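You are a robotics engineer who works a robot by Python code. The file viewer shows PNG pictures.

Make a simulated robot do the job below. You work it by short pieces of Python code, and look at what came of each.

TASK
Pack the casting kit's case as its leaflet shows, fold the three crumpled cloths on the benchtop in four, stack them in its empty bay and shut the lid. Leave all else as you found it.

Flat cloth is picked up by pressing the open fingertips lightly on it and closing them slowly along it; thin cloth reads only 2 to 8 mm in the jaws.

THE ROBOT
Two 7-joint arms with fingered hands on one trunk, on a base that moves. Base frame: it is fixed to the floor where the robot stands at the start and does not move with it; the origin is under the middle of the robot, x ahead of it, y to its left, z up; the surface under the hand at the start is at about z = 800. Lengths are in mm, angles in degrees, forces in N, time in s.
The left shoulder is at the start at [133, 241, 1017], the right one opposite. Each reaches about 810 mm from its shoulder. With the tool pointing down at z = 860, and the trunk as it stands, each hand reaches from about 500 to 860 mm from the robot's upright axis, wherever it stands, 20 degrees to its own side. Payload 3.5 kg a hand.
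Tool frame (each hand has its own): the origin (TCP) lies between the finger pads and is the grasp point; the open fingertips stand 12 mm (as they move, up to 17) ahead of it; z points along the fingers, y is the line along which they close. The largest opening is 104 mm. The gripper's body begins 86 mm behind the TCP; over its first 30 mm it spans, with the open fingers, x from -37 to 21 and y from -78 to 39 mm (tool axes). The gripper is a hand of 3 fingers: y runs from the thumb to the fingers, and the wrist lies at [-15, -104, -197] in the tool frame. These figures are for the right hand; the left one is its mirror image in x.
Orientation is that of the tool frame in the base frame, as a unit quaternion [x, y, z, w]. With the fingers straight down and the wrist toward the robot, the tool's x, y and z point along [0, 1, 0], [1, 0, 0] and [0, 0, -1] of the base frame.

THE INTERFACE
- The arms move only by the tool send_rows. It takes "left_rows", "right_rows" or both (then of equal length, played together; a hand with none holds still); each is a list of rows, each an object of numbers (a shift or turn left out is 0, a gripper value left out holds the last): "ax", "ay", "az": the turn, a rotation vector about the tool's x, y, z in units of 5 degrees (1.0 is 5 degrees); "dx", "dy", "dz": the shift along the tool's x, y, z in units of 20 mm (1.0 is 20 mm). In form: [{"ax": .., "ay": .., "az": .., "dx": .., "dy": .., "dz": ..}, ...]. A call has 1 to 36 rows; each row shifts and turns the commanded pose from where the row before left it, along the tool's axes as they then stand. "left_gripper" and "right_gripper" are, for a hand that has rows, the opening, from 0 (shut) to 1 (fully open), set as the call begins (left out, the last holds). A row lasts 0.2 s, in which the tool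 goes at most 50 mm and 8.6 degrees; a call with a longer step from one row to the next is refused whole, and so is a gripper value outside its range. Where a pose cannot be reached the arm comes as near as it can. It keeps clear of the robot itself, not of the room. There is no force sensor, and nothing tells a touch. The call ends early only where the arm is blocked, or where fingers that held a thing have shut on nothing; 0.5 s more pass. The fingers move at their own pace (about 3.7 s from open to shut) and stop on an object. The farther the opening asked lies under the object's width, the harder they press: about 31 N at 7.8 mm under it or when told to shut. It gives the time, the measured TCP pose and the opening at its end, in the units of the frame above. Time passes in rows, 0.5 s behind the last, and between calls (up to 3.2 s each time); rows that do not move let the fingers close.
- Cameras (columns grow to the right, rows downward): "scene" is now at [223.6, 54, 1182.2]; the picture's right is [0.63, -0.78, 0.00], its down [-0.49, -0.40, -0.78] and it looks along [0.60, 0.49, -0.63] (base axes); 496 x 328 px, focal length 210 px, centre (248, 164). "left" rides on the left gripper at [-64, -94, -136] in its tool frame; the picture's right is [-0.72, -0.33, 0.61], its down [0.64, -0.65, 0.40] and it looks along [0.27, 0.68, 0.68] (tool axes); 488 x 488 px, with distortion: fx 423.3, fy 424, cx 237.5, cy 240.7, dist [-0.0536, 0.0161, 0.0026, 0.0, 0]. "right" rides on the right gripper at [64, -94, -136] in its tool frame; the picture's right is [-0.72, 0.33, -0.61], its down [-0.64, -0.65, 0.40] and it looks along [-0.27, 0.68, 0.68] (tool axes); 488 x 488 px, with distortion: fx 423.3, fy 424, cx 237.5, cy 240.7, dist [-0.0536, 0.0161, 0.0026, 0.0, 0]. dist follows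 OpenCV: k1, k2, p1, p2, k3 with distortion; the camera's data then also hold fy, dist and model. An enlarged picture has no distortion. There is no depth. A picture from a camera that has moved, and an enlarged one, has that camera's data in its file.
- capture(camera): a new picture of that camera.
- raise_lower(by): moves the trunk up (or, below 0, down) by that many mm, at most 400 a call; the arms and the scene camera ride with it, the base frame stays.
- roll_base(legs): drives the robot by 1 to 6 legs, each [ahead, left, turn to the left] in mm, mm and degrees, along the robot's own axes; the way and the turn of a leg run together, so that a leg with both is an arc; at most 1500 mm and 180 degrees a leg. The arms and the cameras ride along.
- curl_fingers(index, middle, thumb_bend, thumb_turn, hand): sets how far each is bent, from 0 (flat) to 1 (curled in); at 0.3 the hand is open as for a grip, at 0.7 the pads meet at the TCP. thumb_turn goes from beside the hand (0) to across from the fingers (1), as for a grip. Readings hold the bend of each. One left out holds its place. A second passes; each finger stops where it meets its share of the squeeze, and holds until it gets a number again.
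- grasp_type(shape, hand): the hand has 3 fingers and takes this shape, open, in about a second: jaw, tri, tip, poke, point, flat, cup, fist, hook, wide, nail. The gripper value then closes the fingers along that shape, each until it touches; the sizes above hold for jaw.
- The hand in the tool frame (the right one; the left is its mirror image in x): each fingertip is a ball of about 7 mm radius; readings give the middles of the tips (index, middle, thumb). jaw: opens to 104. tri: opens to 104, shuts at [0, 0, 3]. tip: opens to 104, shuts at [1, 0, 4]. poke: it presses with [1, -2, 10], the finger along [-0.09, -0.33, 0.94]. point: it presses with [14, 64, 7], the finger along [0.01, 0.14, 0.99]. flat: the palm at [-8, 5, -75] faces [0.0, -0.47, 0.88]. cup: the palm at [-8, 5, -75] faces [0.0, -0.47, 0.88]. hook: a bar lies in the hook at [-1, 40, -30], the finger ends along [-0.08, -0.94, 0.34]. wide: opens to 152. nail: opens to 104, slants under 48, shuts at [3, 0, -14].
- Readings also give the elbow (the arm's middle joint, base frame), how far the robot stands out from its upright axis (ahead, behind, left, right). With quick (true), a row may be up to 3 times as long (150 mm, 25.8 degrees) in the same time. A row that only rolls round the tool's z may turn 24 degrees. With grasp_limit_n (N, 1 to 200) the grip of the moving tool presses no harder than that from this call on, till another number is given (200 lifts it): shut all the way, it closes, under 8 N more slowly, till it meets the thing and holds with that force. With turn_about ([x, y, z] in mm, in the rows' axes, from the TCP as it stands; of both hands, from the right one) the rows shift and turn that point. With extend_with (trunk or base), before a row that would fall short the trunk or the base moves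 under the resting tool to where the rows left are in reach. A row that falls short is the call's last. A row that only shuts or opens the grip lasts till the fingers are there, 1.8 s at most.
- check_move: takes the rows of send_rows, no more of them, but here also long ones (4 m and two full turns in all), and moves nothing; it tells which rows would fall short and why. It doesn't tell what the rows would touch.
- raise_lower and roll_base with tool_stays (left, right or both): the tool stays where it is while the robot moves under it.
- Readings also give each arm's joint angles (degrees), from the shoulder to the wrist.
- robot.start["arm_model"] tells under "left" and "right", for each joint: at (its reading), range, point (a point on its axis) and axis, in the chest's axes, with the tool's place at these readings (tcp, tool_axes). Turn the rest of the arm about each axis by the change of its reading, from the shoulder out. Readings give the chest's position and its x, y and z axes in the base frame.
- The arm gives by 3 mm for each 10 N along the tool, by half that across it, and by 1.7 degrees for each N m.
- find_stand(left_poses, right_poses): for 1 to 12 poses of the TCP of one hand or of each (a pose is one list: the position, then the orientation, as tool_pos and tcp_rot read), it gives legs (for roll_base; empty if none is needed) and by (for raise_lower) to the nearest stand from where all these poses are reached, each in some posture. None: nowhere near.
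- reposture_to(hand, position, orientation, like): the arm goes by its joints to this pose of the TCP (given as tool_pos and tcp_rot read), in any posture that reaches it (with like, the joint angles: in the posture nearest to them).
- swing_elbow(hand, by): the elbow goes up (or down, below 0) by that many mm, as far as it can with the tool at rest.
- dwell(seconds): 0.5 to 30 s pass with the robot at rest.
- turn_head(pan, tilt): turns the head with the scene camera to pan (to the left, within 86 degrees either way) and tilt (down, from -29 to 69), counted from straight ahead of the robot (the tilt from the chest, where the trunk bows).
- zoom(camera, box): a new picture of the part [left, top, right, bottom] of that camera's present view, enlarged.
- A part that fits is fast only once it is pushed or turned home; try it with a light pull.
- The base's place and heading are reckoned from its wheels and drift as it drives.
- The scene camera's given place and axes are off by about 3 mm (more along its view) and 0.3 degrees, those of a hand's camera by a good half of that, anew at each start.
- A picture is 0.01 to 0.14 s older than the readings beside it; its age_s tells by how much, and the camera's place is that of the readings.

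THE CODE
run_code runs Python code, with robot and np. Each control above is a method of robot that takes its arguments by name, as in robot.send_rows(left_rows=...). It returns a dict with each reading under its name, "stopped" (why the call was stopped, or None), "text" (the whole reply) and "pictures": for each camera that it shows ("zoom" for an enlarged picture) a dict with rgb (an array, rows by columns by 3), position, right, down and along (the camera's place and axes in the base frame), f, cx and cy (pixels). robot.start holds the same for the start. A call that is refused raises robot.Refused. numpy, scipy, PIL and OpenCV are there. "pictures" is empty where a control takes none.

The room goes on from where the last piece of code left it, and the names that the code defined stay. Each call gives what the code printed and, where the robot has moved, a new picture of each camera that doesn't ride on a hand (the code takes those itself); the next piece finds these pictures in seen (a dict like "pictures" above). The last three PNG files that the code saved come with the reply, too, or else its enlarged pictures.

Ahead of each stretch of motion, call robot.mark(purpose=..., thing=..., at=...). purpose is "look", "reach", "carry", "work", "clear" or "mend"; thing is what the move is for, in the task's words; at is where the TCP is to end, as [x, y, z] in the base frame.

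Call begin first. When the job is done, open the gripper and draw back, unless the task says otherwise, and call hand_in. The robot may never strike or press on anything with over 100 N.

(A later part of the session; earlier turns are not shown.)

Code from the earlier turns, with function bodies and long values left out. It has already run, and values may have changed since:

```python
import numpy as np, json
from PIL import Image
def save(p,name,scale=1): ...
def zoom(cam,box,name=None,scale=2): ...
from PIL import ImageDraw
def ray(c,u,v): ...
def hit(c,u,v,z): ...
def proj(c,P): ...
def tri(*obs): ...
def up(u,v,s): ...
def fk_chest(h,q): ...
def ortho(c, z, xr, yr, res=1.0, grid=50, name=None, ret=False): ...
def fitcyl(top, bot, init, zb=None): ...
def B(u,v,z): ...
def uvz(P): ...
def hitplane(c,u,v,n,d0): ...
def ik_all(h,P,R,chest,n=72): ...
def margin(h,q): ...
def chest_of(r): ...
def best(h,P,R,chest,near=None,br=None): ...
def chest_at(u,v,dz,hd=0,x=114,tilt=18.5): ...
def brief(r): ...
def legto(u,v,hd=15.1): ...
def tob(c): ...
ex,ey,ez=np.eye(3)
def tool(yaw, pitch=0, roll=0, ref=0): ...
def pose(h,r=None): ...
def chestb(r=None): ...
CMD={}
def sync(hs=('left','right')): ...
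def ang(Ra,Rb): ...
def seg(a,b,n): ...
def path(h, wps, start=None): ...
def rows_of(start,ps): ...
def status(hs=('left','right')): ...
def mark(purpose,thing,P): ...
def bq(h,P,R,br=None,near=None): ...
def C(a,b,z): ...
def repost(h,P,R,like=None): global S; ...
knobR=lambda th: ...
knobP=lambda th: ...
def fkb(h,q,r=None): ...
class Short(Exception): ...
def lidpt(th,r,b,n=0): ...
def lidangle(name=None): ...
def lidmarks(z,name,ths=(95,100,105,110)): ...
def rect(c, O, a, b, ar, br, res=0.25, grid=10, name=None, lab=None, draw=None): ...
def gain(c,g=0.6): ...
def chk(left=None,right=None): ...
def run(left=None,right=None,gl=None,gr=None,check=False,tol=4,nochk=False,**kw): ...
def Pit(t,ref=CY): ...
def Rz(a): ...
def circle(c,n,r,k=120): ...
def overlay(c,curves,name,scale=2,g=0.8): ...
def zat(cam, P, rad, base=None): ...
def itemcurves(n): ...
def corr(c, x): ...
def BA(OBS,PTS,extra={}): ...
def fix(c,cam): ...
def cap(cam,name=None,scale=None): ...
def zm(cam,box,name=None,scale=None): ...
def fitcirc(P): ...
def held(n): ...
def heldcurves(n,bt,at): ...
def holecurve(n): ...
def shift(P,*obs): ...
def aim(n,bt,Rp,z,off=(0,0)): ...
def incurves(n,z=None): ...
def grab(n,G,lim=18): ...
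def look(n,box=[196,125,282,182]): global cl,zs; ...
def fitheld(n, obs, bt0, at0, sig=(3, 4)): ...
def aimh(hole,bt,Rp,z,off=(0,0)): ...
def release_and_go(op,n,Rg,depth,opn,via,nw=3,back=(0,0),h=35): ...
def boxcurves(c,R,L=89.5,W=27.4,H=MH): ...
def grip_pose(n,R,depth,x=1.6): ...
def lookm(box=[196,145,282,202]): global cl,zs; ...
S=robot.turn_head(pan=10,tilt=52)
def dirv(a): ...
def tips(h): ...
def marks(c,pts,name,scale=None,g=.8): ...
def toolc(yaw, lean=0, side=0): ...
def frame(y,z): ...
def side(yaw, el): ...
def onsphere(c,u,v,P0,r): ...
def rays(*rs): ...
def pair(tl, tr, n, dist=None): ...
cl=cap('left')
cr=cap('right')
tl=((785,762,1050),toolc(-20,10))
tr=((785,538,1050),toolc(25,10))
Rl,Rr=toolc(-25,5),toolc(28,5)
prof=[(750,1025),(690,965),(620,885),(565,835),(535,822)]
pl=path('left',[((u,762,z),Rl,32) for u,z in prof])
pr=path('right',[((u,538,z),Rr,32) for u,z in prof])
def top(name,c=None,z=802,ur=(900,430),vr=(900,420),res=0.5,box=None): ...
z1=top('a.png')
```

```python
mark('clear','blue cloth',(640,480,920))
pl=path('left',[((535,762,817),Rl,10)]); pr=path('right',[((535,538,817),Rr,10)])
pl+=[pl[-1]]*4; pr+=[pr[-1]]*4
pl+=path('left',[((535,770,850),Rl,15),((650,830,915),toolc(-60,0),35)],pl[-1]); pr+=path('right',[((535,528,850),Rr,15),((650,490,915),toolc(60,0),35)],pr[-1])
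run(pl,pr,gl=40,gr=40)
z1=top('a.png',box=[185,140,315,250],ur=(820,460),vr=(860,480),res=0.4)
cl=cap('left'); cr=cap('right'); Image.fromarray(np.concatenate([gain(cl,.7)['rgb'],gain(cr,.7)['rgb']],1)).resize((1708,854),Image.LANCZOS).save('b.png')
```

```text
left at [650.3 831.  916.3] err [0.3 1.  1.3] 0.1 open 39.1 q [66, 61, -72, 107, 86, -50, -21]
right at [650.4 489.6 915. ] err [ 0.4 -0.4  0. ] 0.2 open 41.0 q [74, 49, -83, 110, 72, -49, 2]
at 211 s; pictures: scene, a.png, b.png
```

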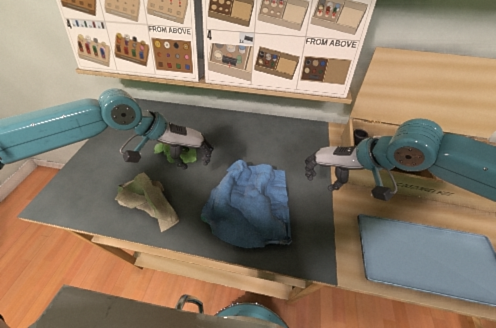

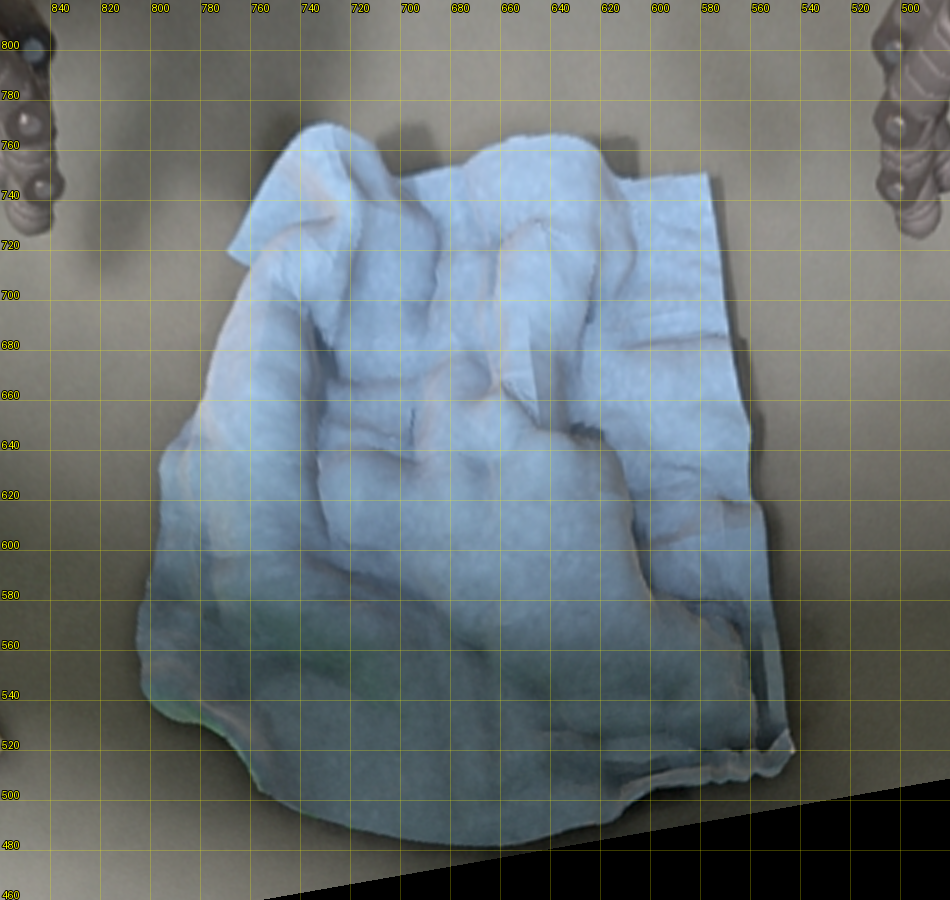

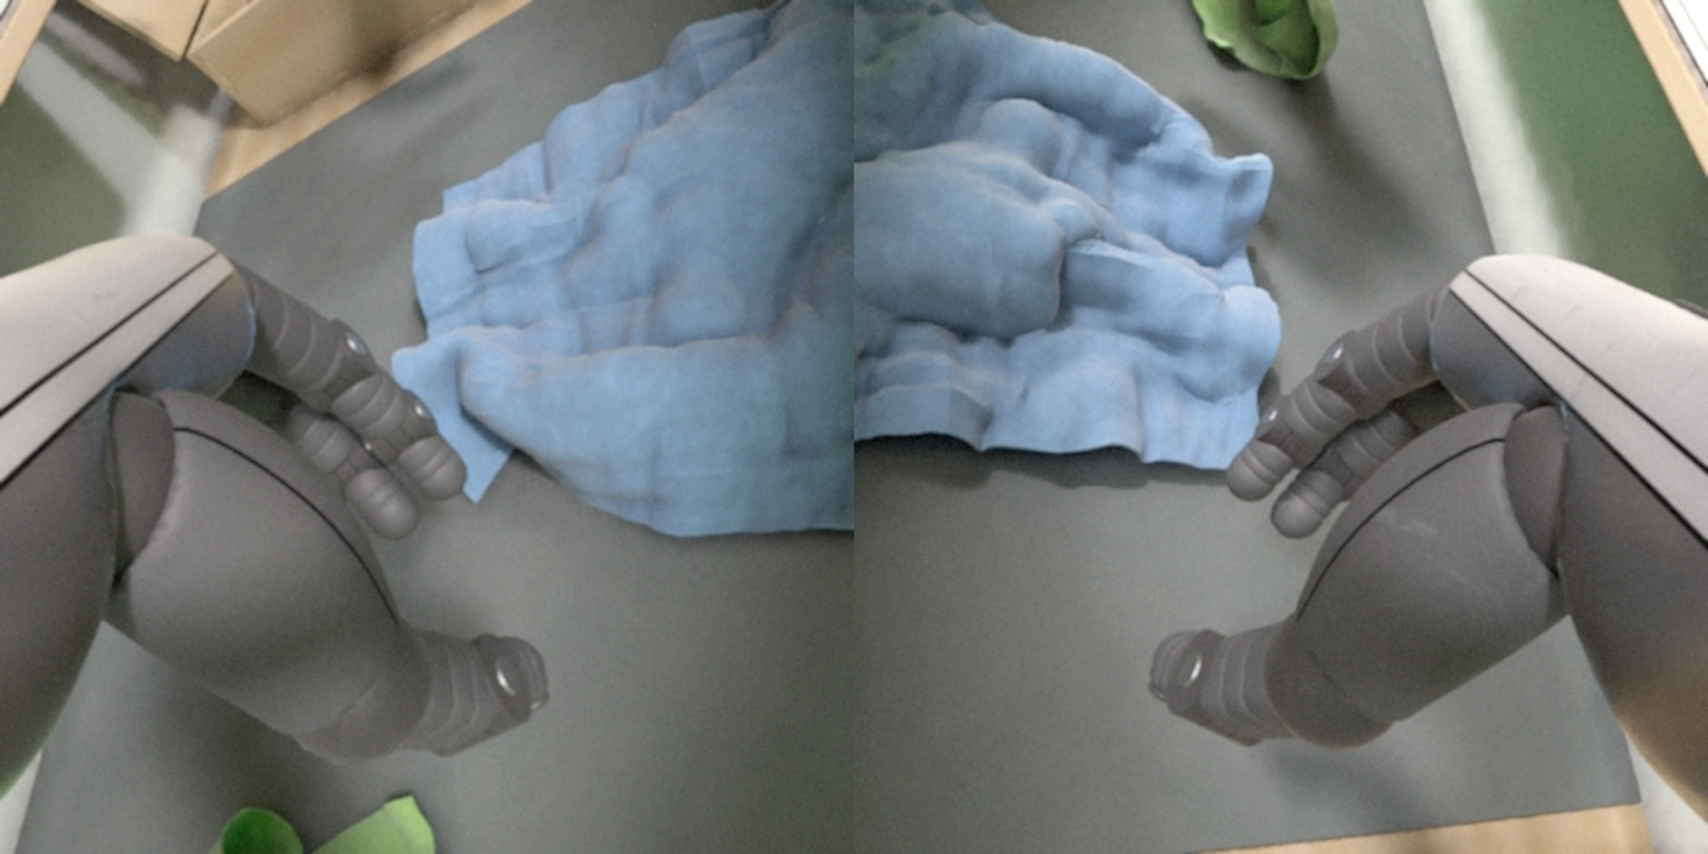

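```python
def ontop(c,P): return proj(c,P)
Dp=tri((cl,*up(476,502,1.75)),(z1,*proj(z1,np.array([718.5,769,802.]))))
print('D',Dp,'C',tri((cl,*up(443,191,1.75)),(z1,*proj(z1,np.array([750,577,802.])))))
print('ridge top',tri((cl,*up(392,357,1.75)),(z1,*proj(z1,np.array([771,730,802.])))),tri((cr,*up(1270-854,160,1.75)),(z1,*proj(z1,np.array([771,730,802.])))))
zl_=zat('left',np.array([725,750,805.]),70); marks(zl_,[np.array([728,754,802.]),np.array([728,754,812.])],'a.png')
zs=zat('scene',np.array([520,780,805.]),60); save(gain(zs,.6),'b.png',3)
```

```text
D (array([712.89, 766.81, 810.8 ]), [0.5, 0.5]) C (array([741.2 , 578.  , 814.19]), [0.3, 0.3])
ridge top (array([724.01, 718.88, 860.91]), [0.3, 0.3]) (array([726.75, 719.7 , 856.74]), [0.7, 0.7])
at 211 s; pictures: a.png, b.png
```

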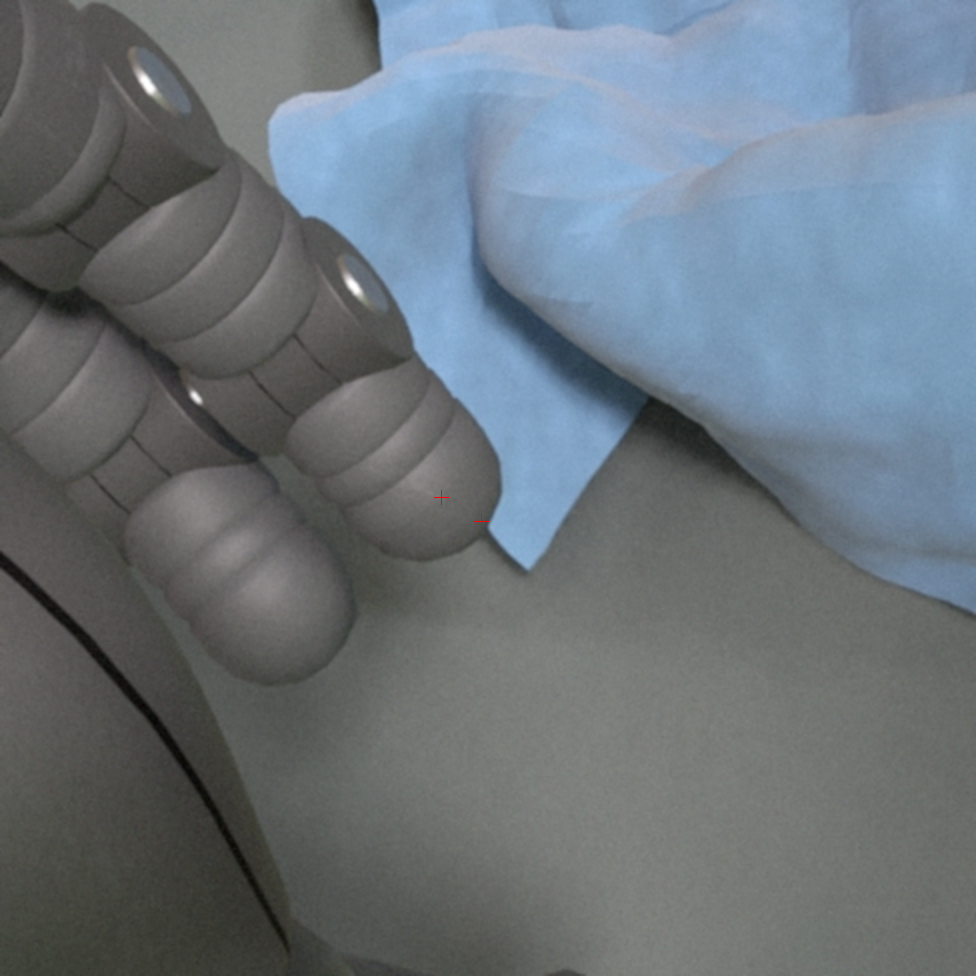

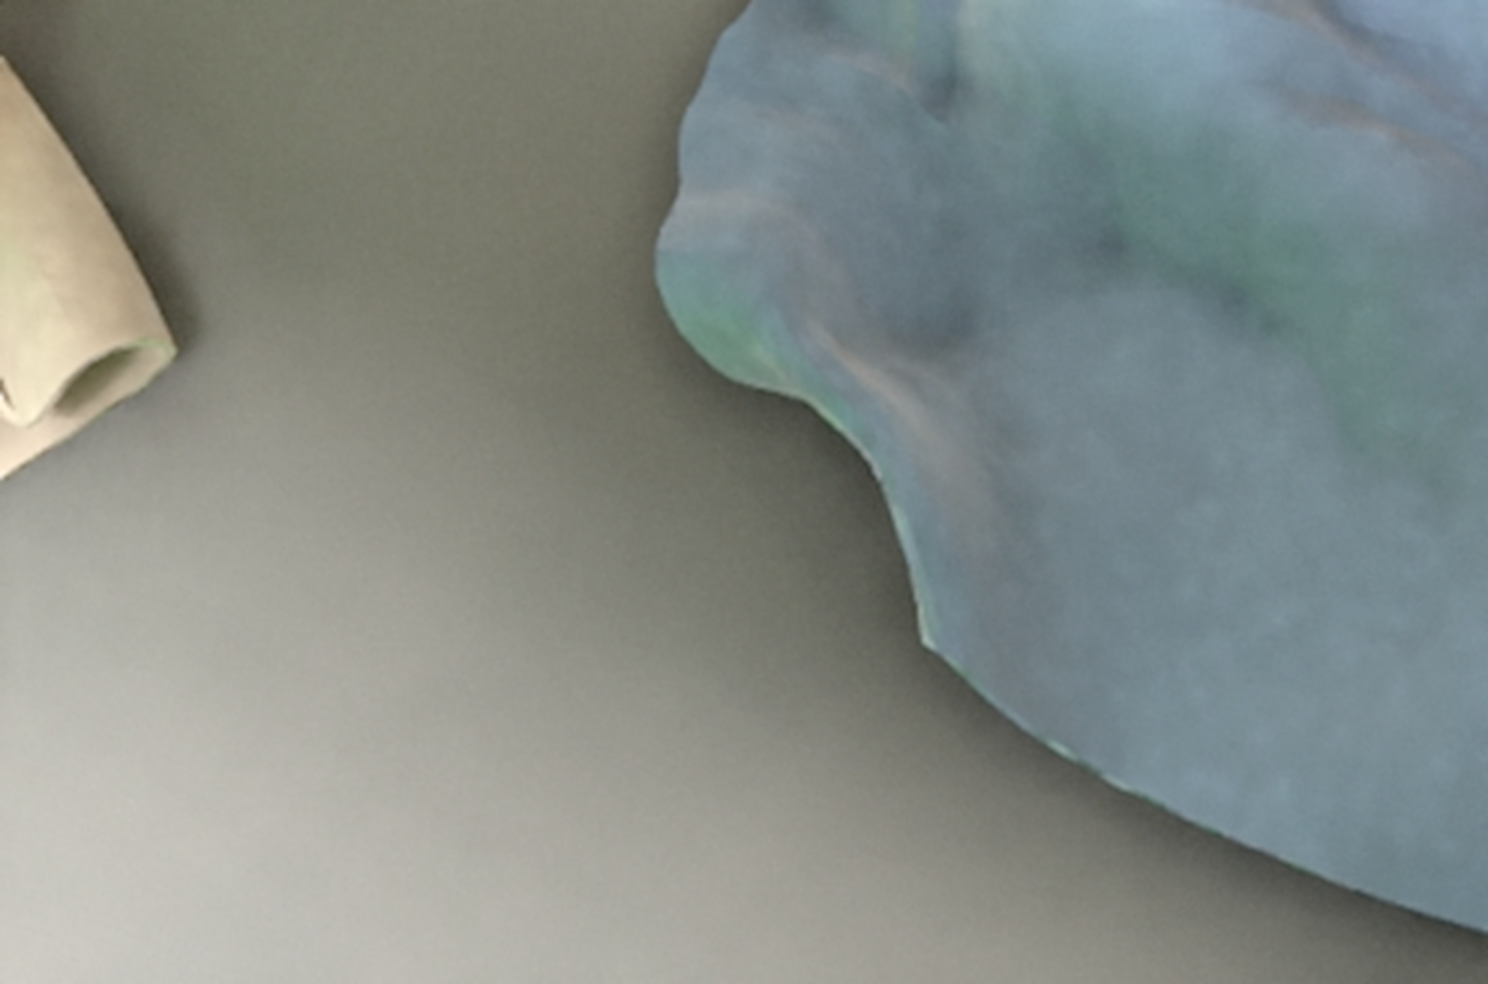

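```python
print([hit(zl_,*up(645,400,2),z).round() for z in(803,810,820)])
def tipat(h,Q,R,z): # TCP for the middle of the two shut fingertips over Q
    s=1 if h=='left' else -1; P=np.array([Q[0],Q[1],0.])-R@np.array([2.3*s,2,4]); P[2]=z; return P
Rl,Rr=toolc(-55,-3),toolc(45,-3)
Pl=tipat('left',(709,753),Rl,811.5); Pr=tipat('right',(727,592),Rr,811.5)
mark('reach','far corners of the blue cloth',Pl)
run(path('left',[(Pl+[0,6,50],Rl,20,7)]),path('right',[(Pr+[0,0,50],Rr,20,7)]),gl=0,gr=0)
cl=zat('left',Pl,70); cr=zat('right',Pr,70)
def two(a,b,name,pa=(),pb=(),g=.75):
    ims=[]
    for c,ps in((a,pa),(b,pb)):
        im=Image.fromarray(gain(c,g)['rgb']).resize((732,732),Image.LANCZOS); d=ImageDraw.Draw(im)
        for P in ps:
            u,v=np.nan_to_num((proj(c,P)+.5)*1.5,nan=-99); d.line([u-6,v,u+6,v],fill='red'); d.line([u,v-6,u,v+6],fill='red')
        ims.append(np.array(im))
    Image.fromarray(np.concatenate(ims,1)).save(name)
two(cl,cr,'a.png',[np.array([709,753,z]) for z in(802,812,822)],[np.array([727,592,z]) for z in(802,812)])
```

```text
[array([700., 741., 803.]), array([696., 745., 810.]), array([690., 751., 820.])]
left at [706.2 759.4 862.1] err [0.1 0.3 0.6] 0.1 open 0.0 q [66, 42, -76, 91, 73, -50, -10]
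right at [725.  592.7 861.9] err [0.9 0.3 0.4] 0.4 open 0.0 q [72, 22, -84, 83, 56, -52, 22]
at 213 s; pictures: scene, a.png
```

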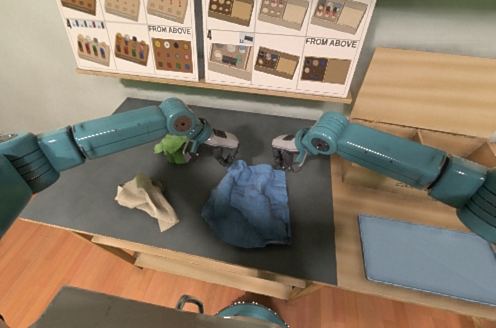

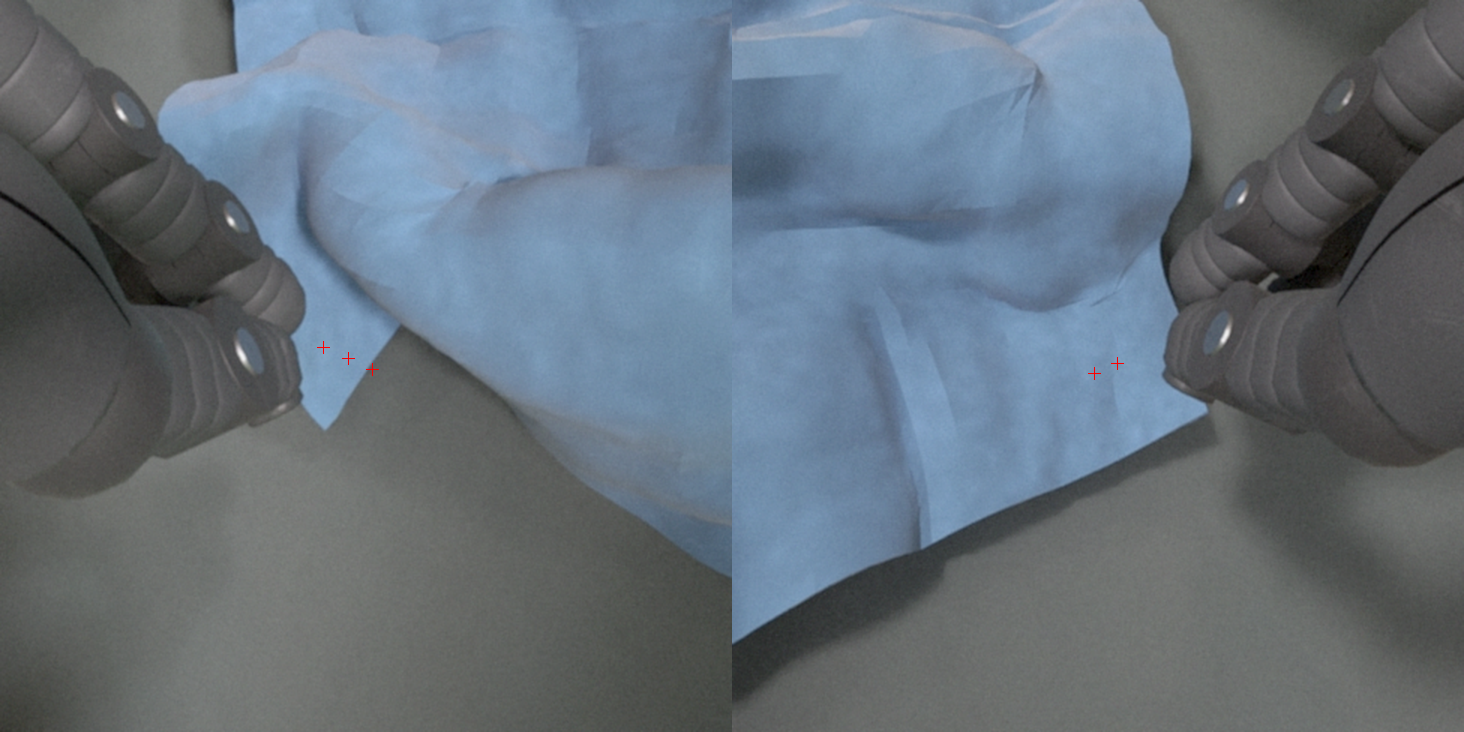

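```python
mark('work','blue cloth',Pl+[30,35,0])
run(path('left',[(Pl+[-1,-4,28],Rl,12),(Pl,Rl,7)]),path('right',[(Pr+[0,0,25],Rr,12),(Pr,Rr,7)]),tol=6)
cl=zat('left',Pl,70); cr=zat('right',Pr,70); two(cl,cr,'a.png')
pl,pr=pair((Pl+[28,33,0],Rl),(Pr+[12,-30,0],Rr),6)
run(pl,pr,tol=7)
cl=zat('left',CMD['left'][0],70); cr=zat('right',CMD['right'][0],70); two(cl,cr,'b.png')
z1=top('c.png',box=[185,130,315,250],ur=(820,460),vr=(860,480),res=0.4)
```

```text
left at [706.2 753.2 812.4] err [0.1 0.1 0.9] 0.2 open 0.0 q [62, 38, -77, 85, 71, -45, -13]
right at [724.4 593.  811.9] err [0.3 0.6 0.4] 0.3 open 0.0 q [68, 19, -86, 76, 54, -46, 20]
left at [734.3 785.6 812.4] err [ 0.2 -0.5  0.9] 0.2 open 0.0 q [64, 38, -76, 76, 81, -45, -25]
right at [735.9 562.7 812.4] err [-0.2  0.4  0.9] 0.3 open 0.0 q [68, 22, -85, 76, 58, -44, 14]
at 220 s; pictures: scene, a.png, b.png, c.png
```

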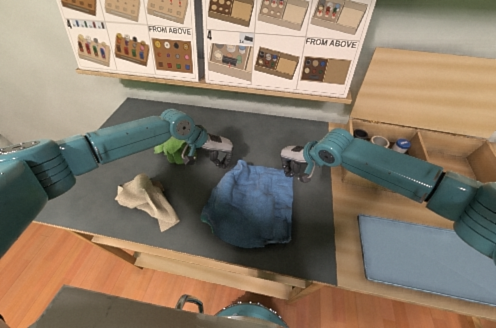

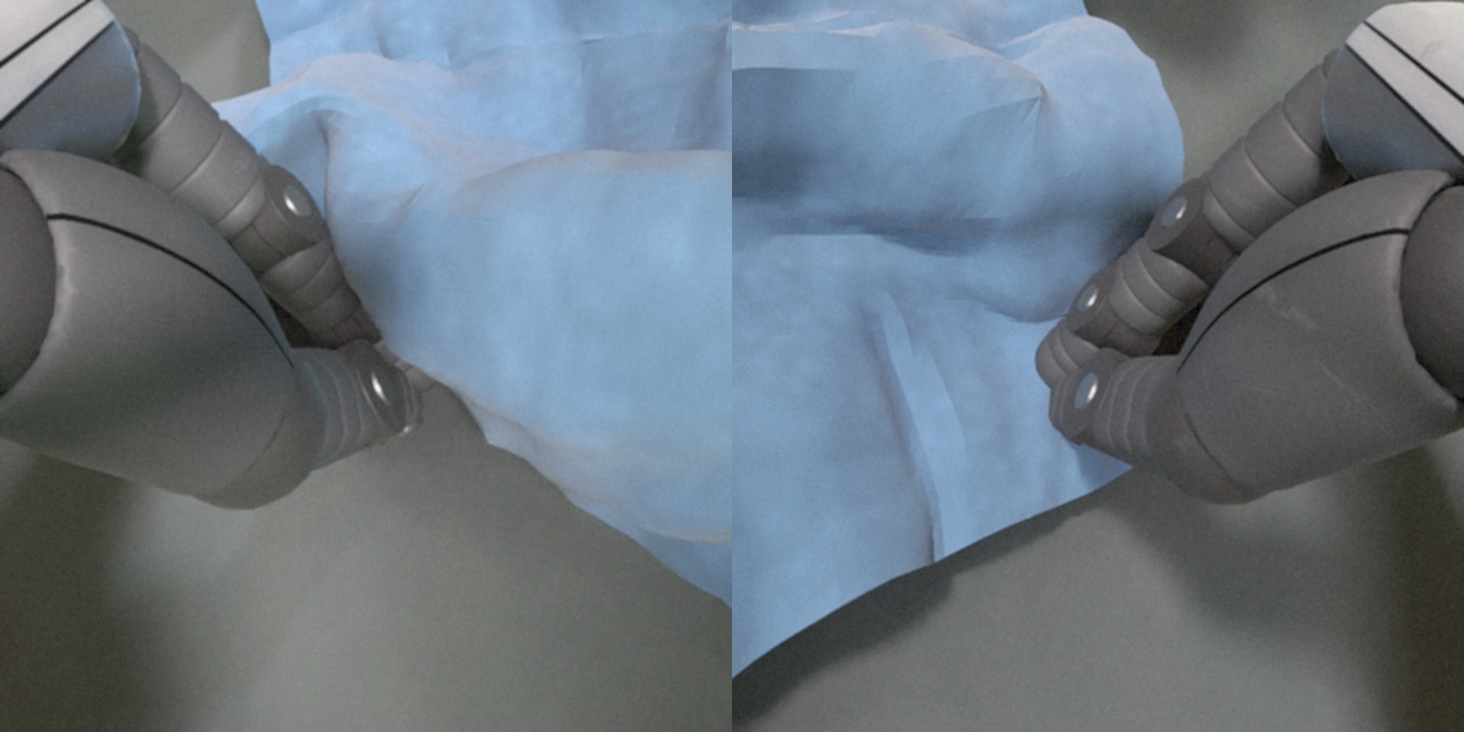

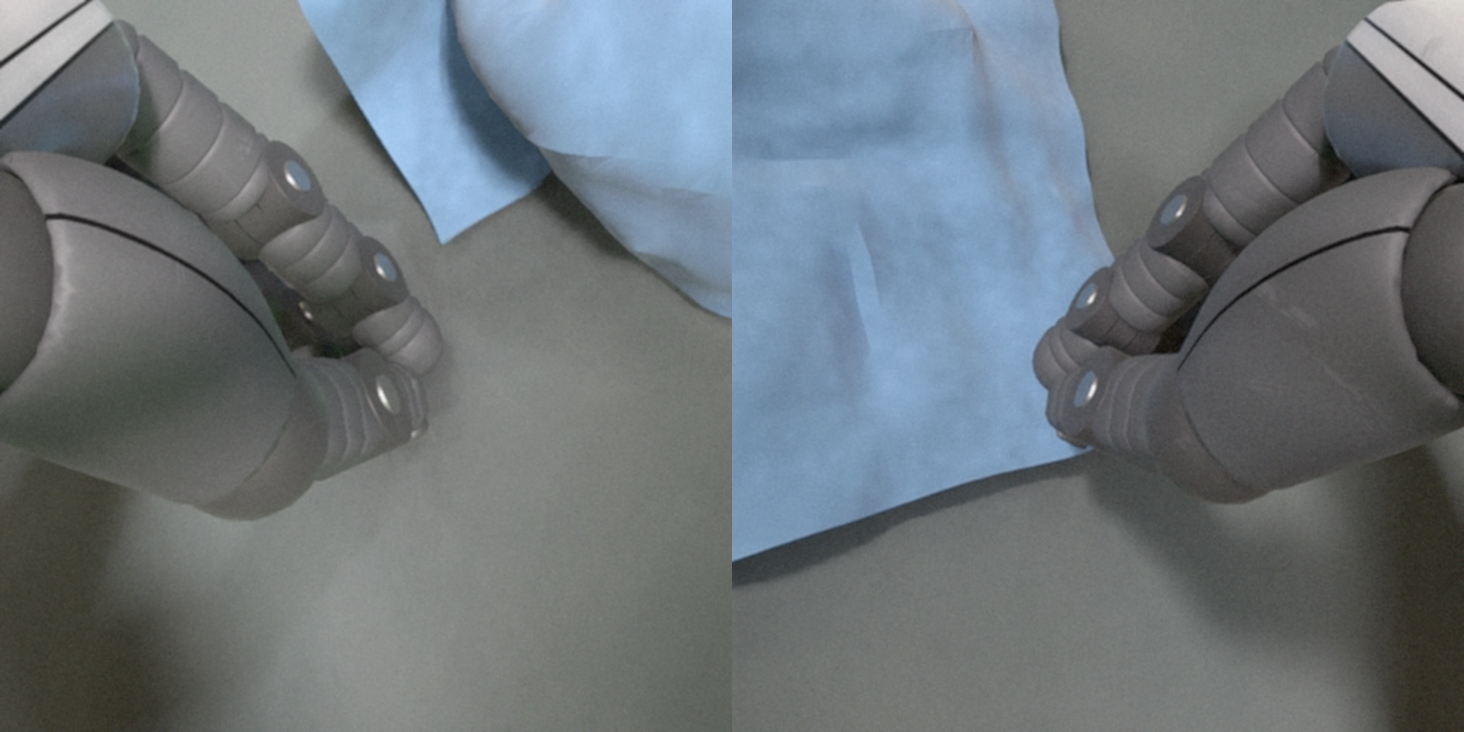

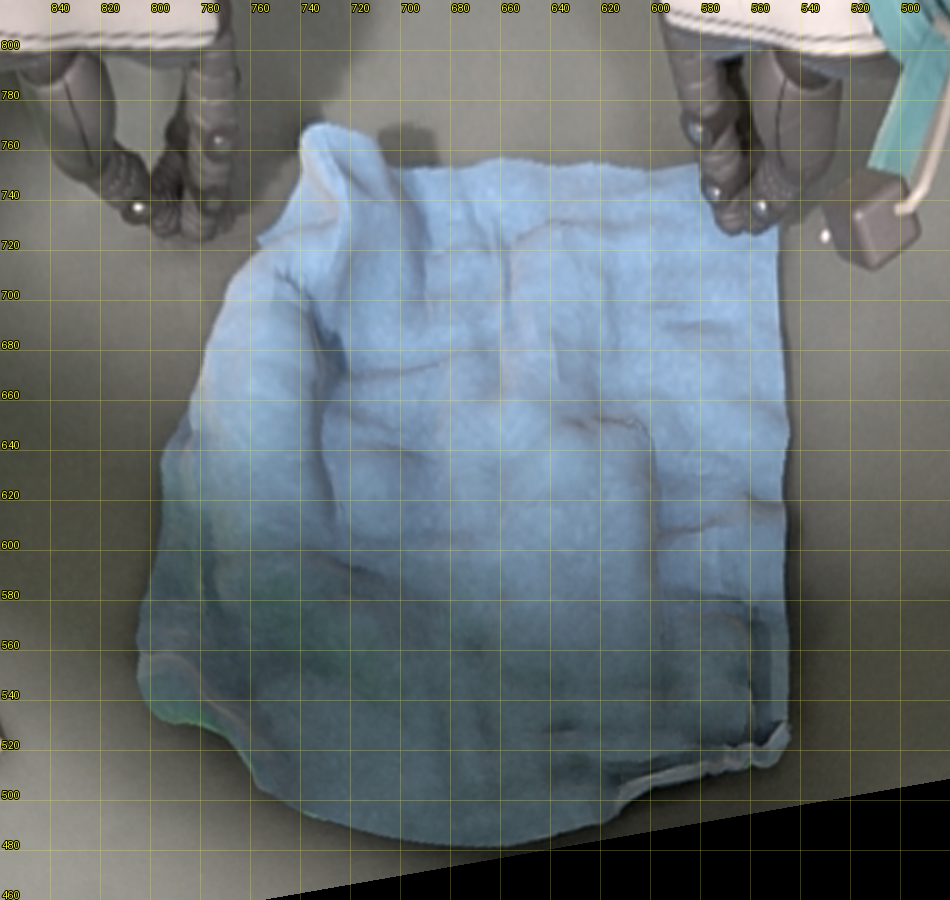

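```python
zs=zat('scene',np.array([715,740,825.]),60); save(gain(zs,.7),'a.png',3)
cl=zat('left',np.array([715,740,825.]),70); save(gain(cl,.7),'b.png',2)
```

```text
at 220 s; pictures: a.png, b.png
```

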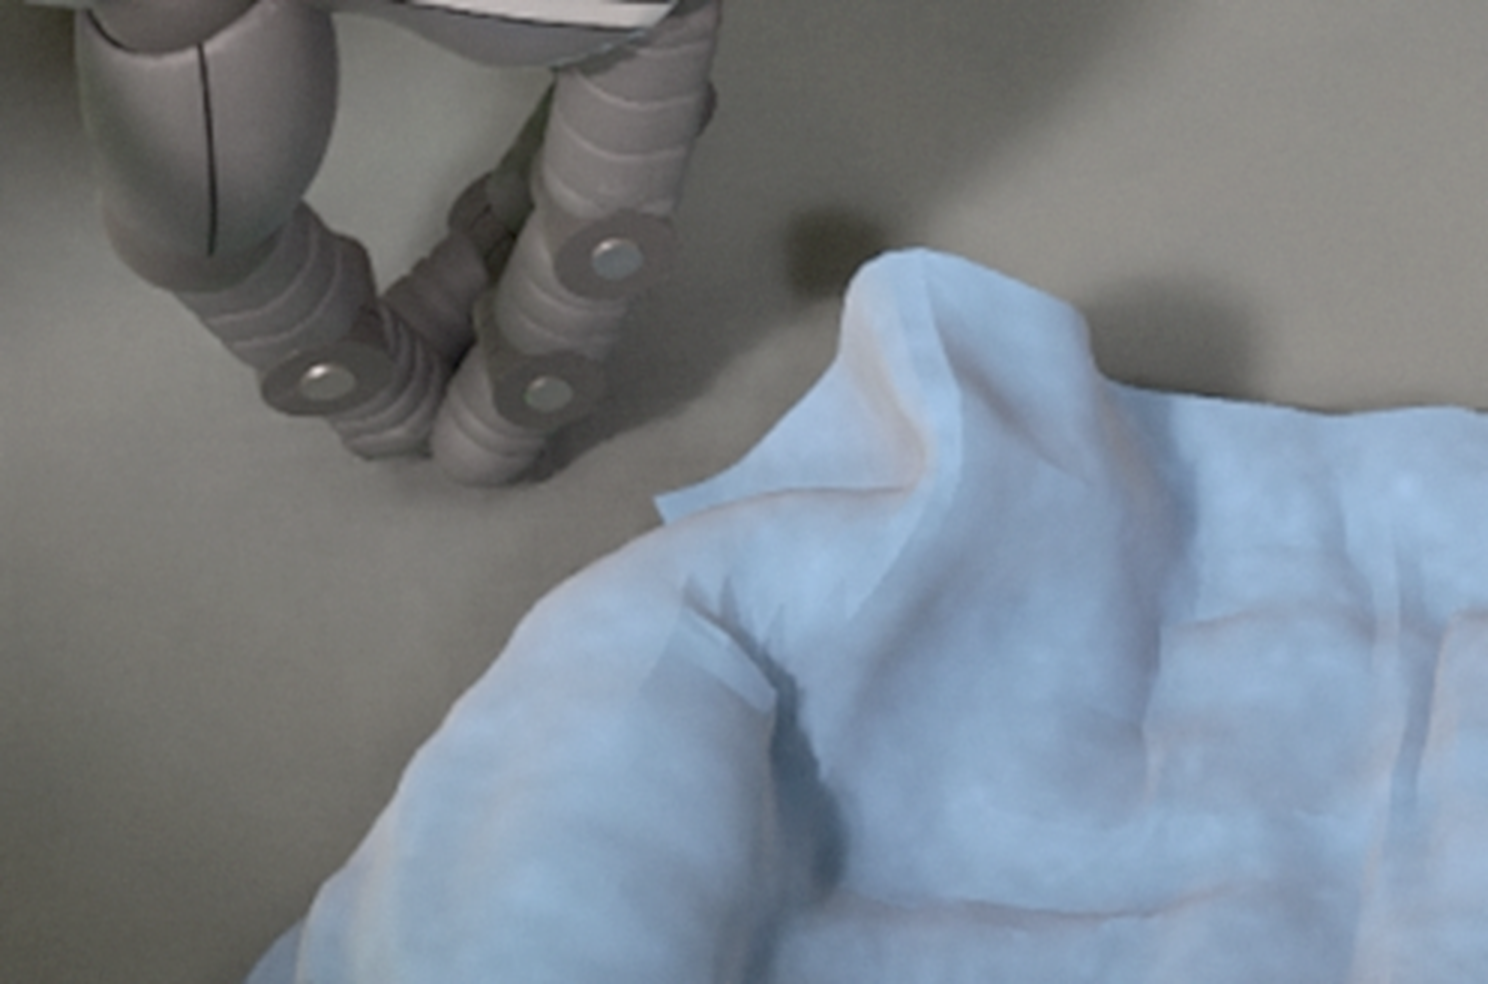

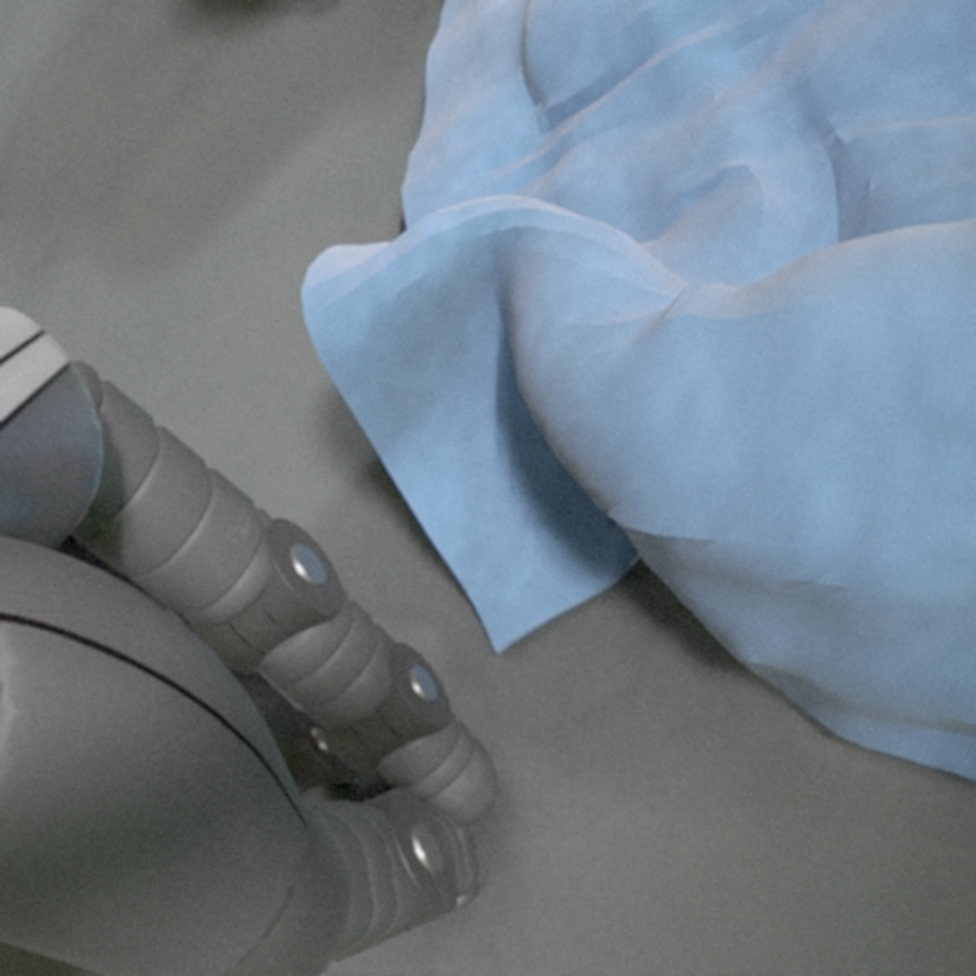

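```python
for n,a,b in[('tip',(654,499),(498,654)),('kink',(740,462),(455,575)),('kink2',(838,358),(345,405)),('top',(900,250),(305,280))]: print(n,tri((zs,*up(*a,3)),(cl,*up(*b,2))))
print([hit(cl,*up(638,560,2),z).round() for z in(802,806)])
```

```text
tip (array([723.94, 756.68, 803.14]), [0.3, 0.3])
kink (array([727.21, 745.66, 810.8 ]), [1.3, 1.3])
kink2 (array([725.62, 731.53, 841.07]), [3.6, 3.6])
top (array([723.89, 722.98, 860.04]), [0.0, 0.0])
[array([701., 744., 802.]), array([700., 746., 806.])]
at 220 s; pictures: none, as the robot has not moved
```

```python
Pr=CMD['right'][0]
mark('work','blue cloth',Pr+[42,-62,0])
run(path('left',[(CMD['left'][0]+[0,15,45],Rl,15)]),path('right',[(Pr+[42,-62,0],toolc(35,-3),9)]),tol=7)
z1=top('c.png',box=[185,125,325,250],ur=(840,460),vr=(860,440),res=0.4)
cl=cap('left','a.png')
```

```text
left at [734.8 801.3 857.2] err [0.7 0.2 0.7] 0.2 open 0.0 q [67, 42, -74, 81, 82, -50, -23]
right at [778.3 500.6 812.5] err [0.2 0.3 1. ] 0.4 open 0.0 q [69, 26, -83, 69, 61, -42, 14]
at 222 s; pictures: scene, c.png, a.png
```

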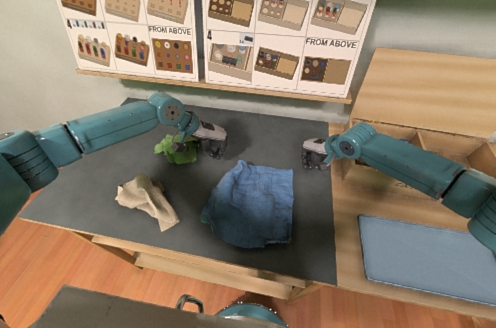

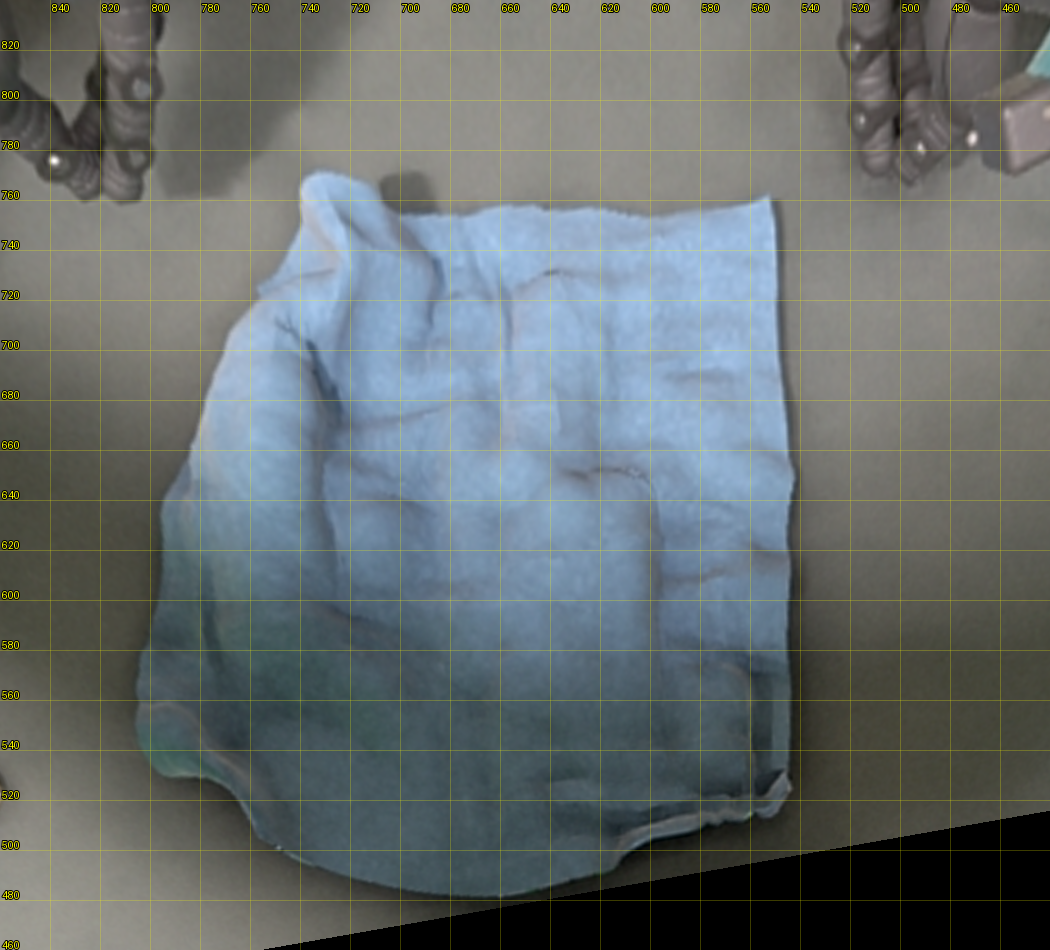

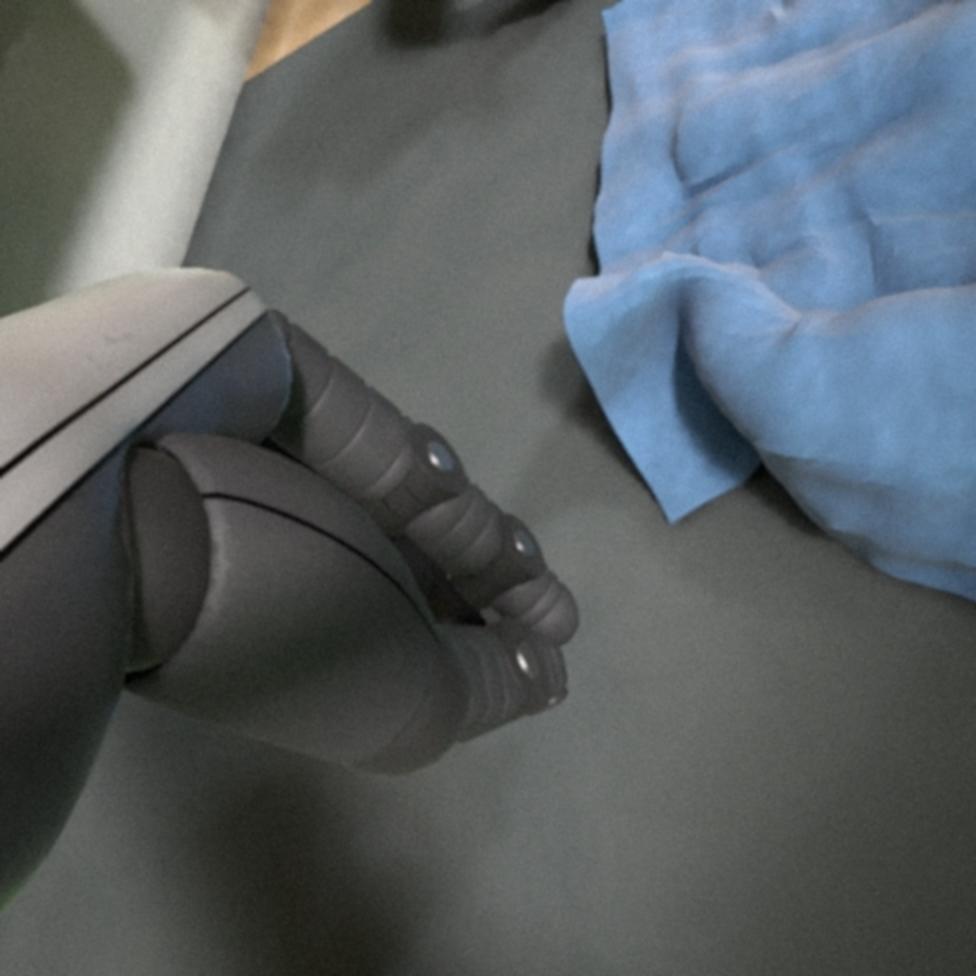

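```python
status()
```

```text
left at [734.8 801.3 857.2] err [0.7 0.2 0.7] 0.2 open 0.0 q [67, 42, -74, 81, 82, -50, -23]
right at [778.3 500.6 812.5] err [0.2 0.3 1. ] 0.4 open 0.0 q [69, 26, -83, 69, 61, -42, 14]
at 222 s; pictures: none, as the robot has not moved
```

```python
c=cap('scene','a.png')
c1=top('b.png',box=[175,115,335,260],ur=(860,440),vr=(880,420),res=0.45)
save(gain(c1,.8),'c.png',3)
print(S['text'])
```

```text
clock: 222.3
left_tool_pos: [500.7, 965.1, 857.2]
left_tcp_rot: [0.906, 0.422, -0.011, -0.023]
left_opening: 0.0
left_shape: jaw
left_bend: [0.7, 0.71, 0.7, 1.0]
left_fingertips: [[-6.4, 3.8, 4.1], [11.3, 3.3, 4.5], [0.4, -5.0, 1.9]]
left_joint angles: [66.7, 42.0, -74.2, 81.1, 82.1, -49.9, -23.4]
left_elbow: [174.0, 1116.0, 1108.0]
right_tool_pos: [621.0, 686.1, 812.5]
right_tcp_rot: [0.341, 0.94, -0.023, -0.012]
right_opening: 0.0
right_shape: jaw
right_bend: [0.7, 0.71, 0.71, 1.0]
right_fingertips: [[6.3, 4.1, 4.4], [-11.9, 2.9, 4.3], [-0.4, -5.9, 2.2]]
right_joint angles: [68.6, 25.6, -83.2, 68.6, 60.9, -42.4, 13.5]
right_elbow: [414.0, 385.9, 1092.0]
left joints allow a turn about the tool's z of: [60.0, -170.0]
right joints allow a turn about the tool's z of: [100.0, -40.0]
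trunk travel left (down, up): [-318.0, 436.0]
robot x, y, heading: [22.6, 635.8, 15.5]
stands out: [640.0, 240.0, 490.0, 410.0]
chest position: [59.6, 646.8, 1224.5]
chest axes: [[0.9581, 0.2631, -0.113], [-0.2648, 0.9643, 0.0], [0.1089, 0.0299, 0.9936]]
head pan, tilt: [10.0, 51.9]
at 222 s; pictures: a.png, b.png, c.png
```

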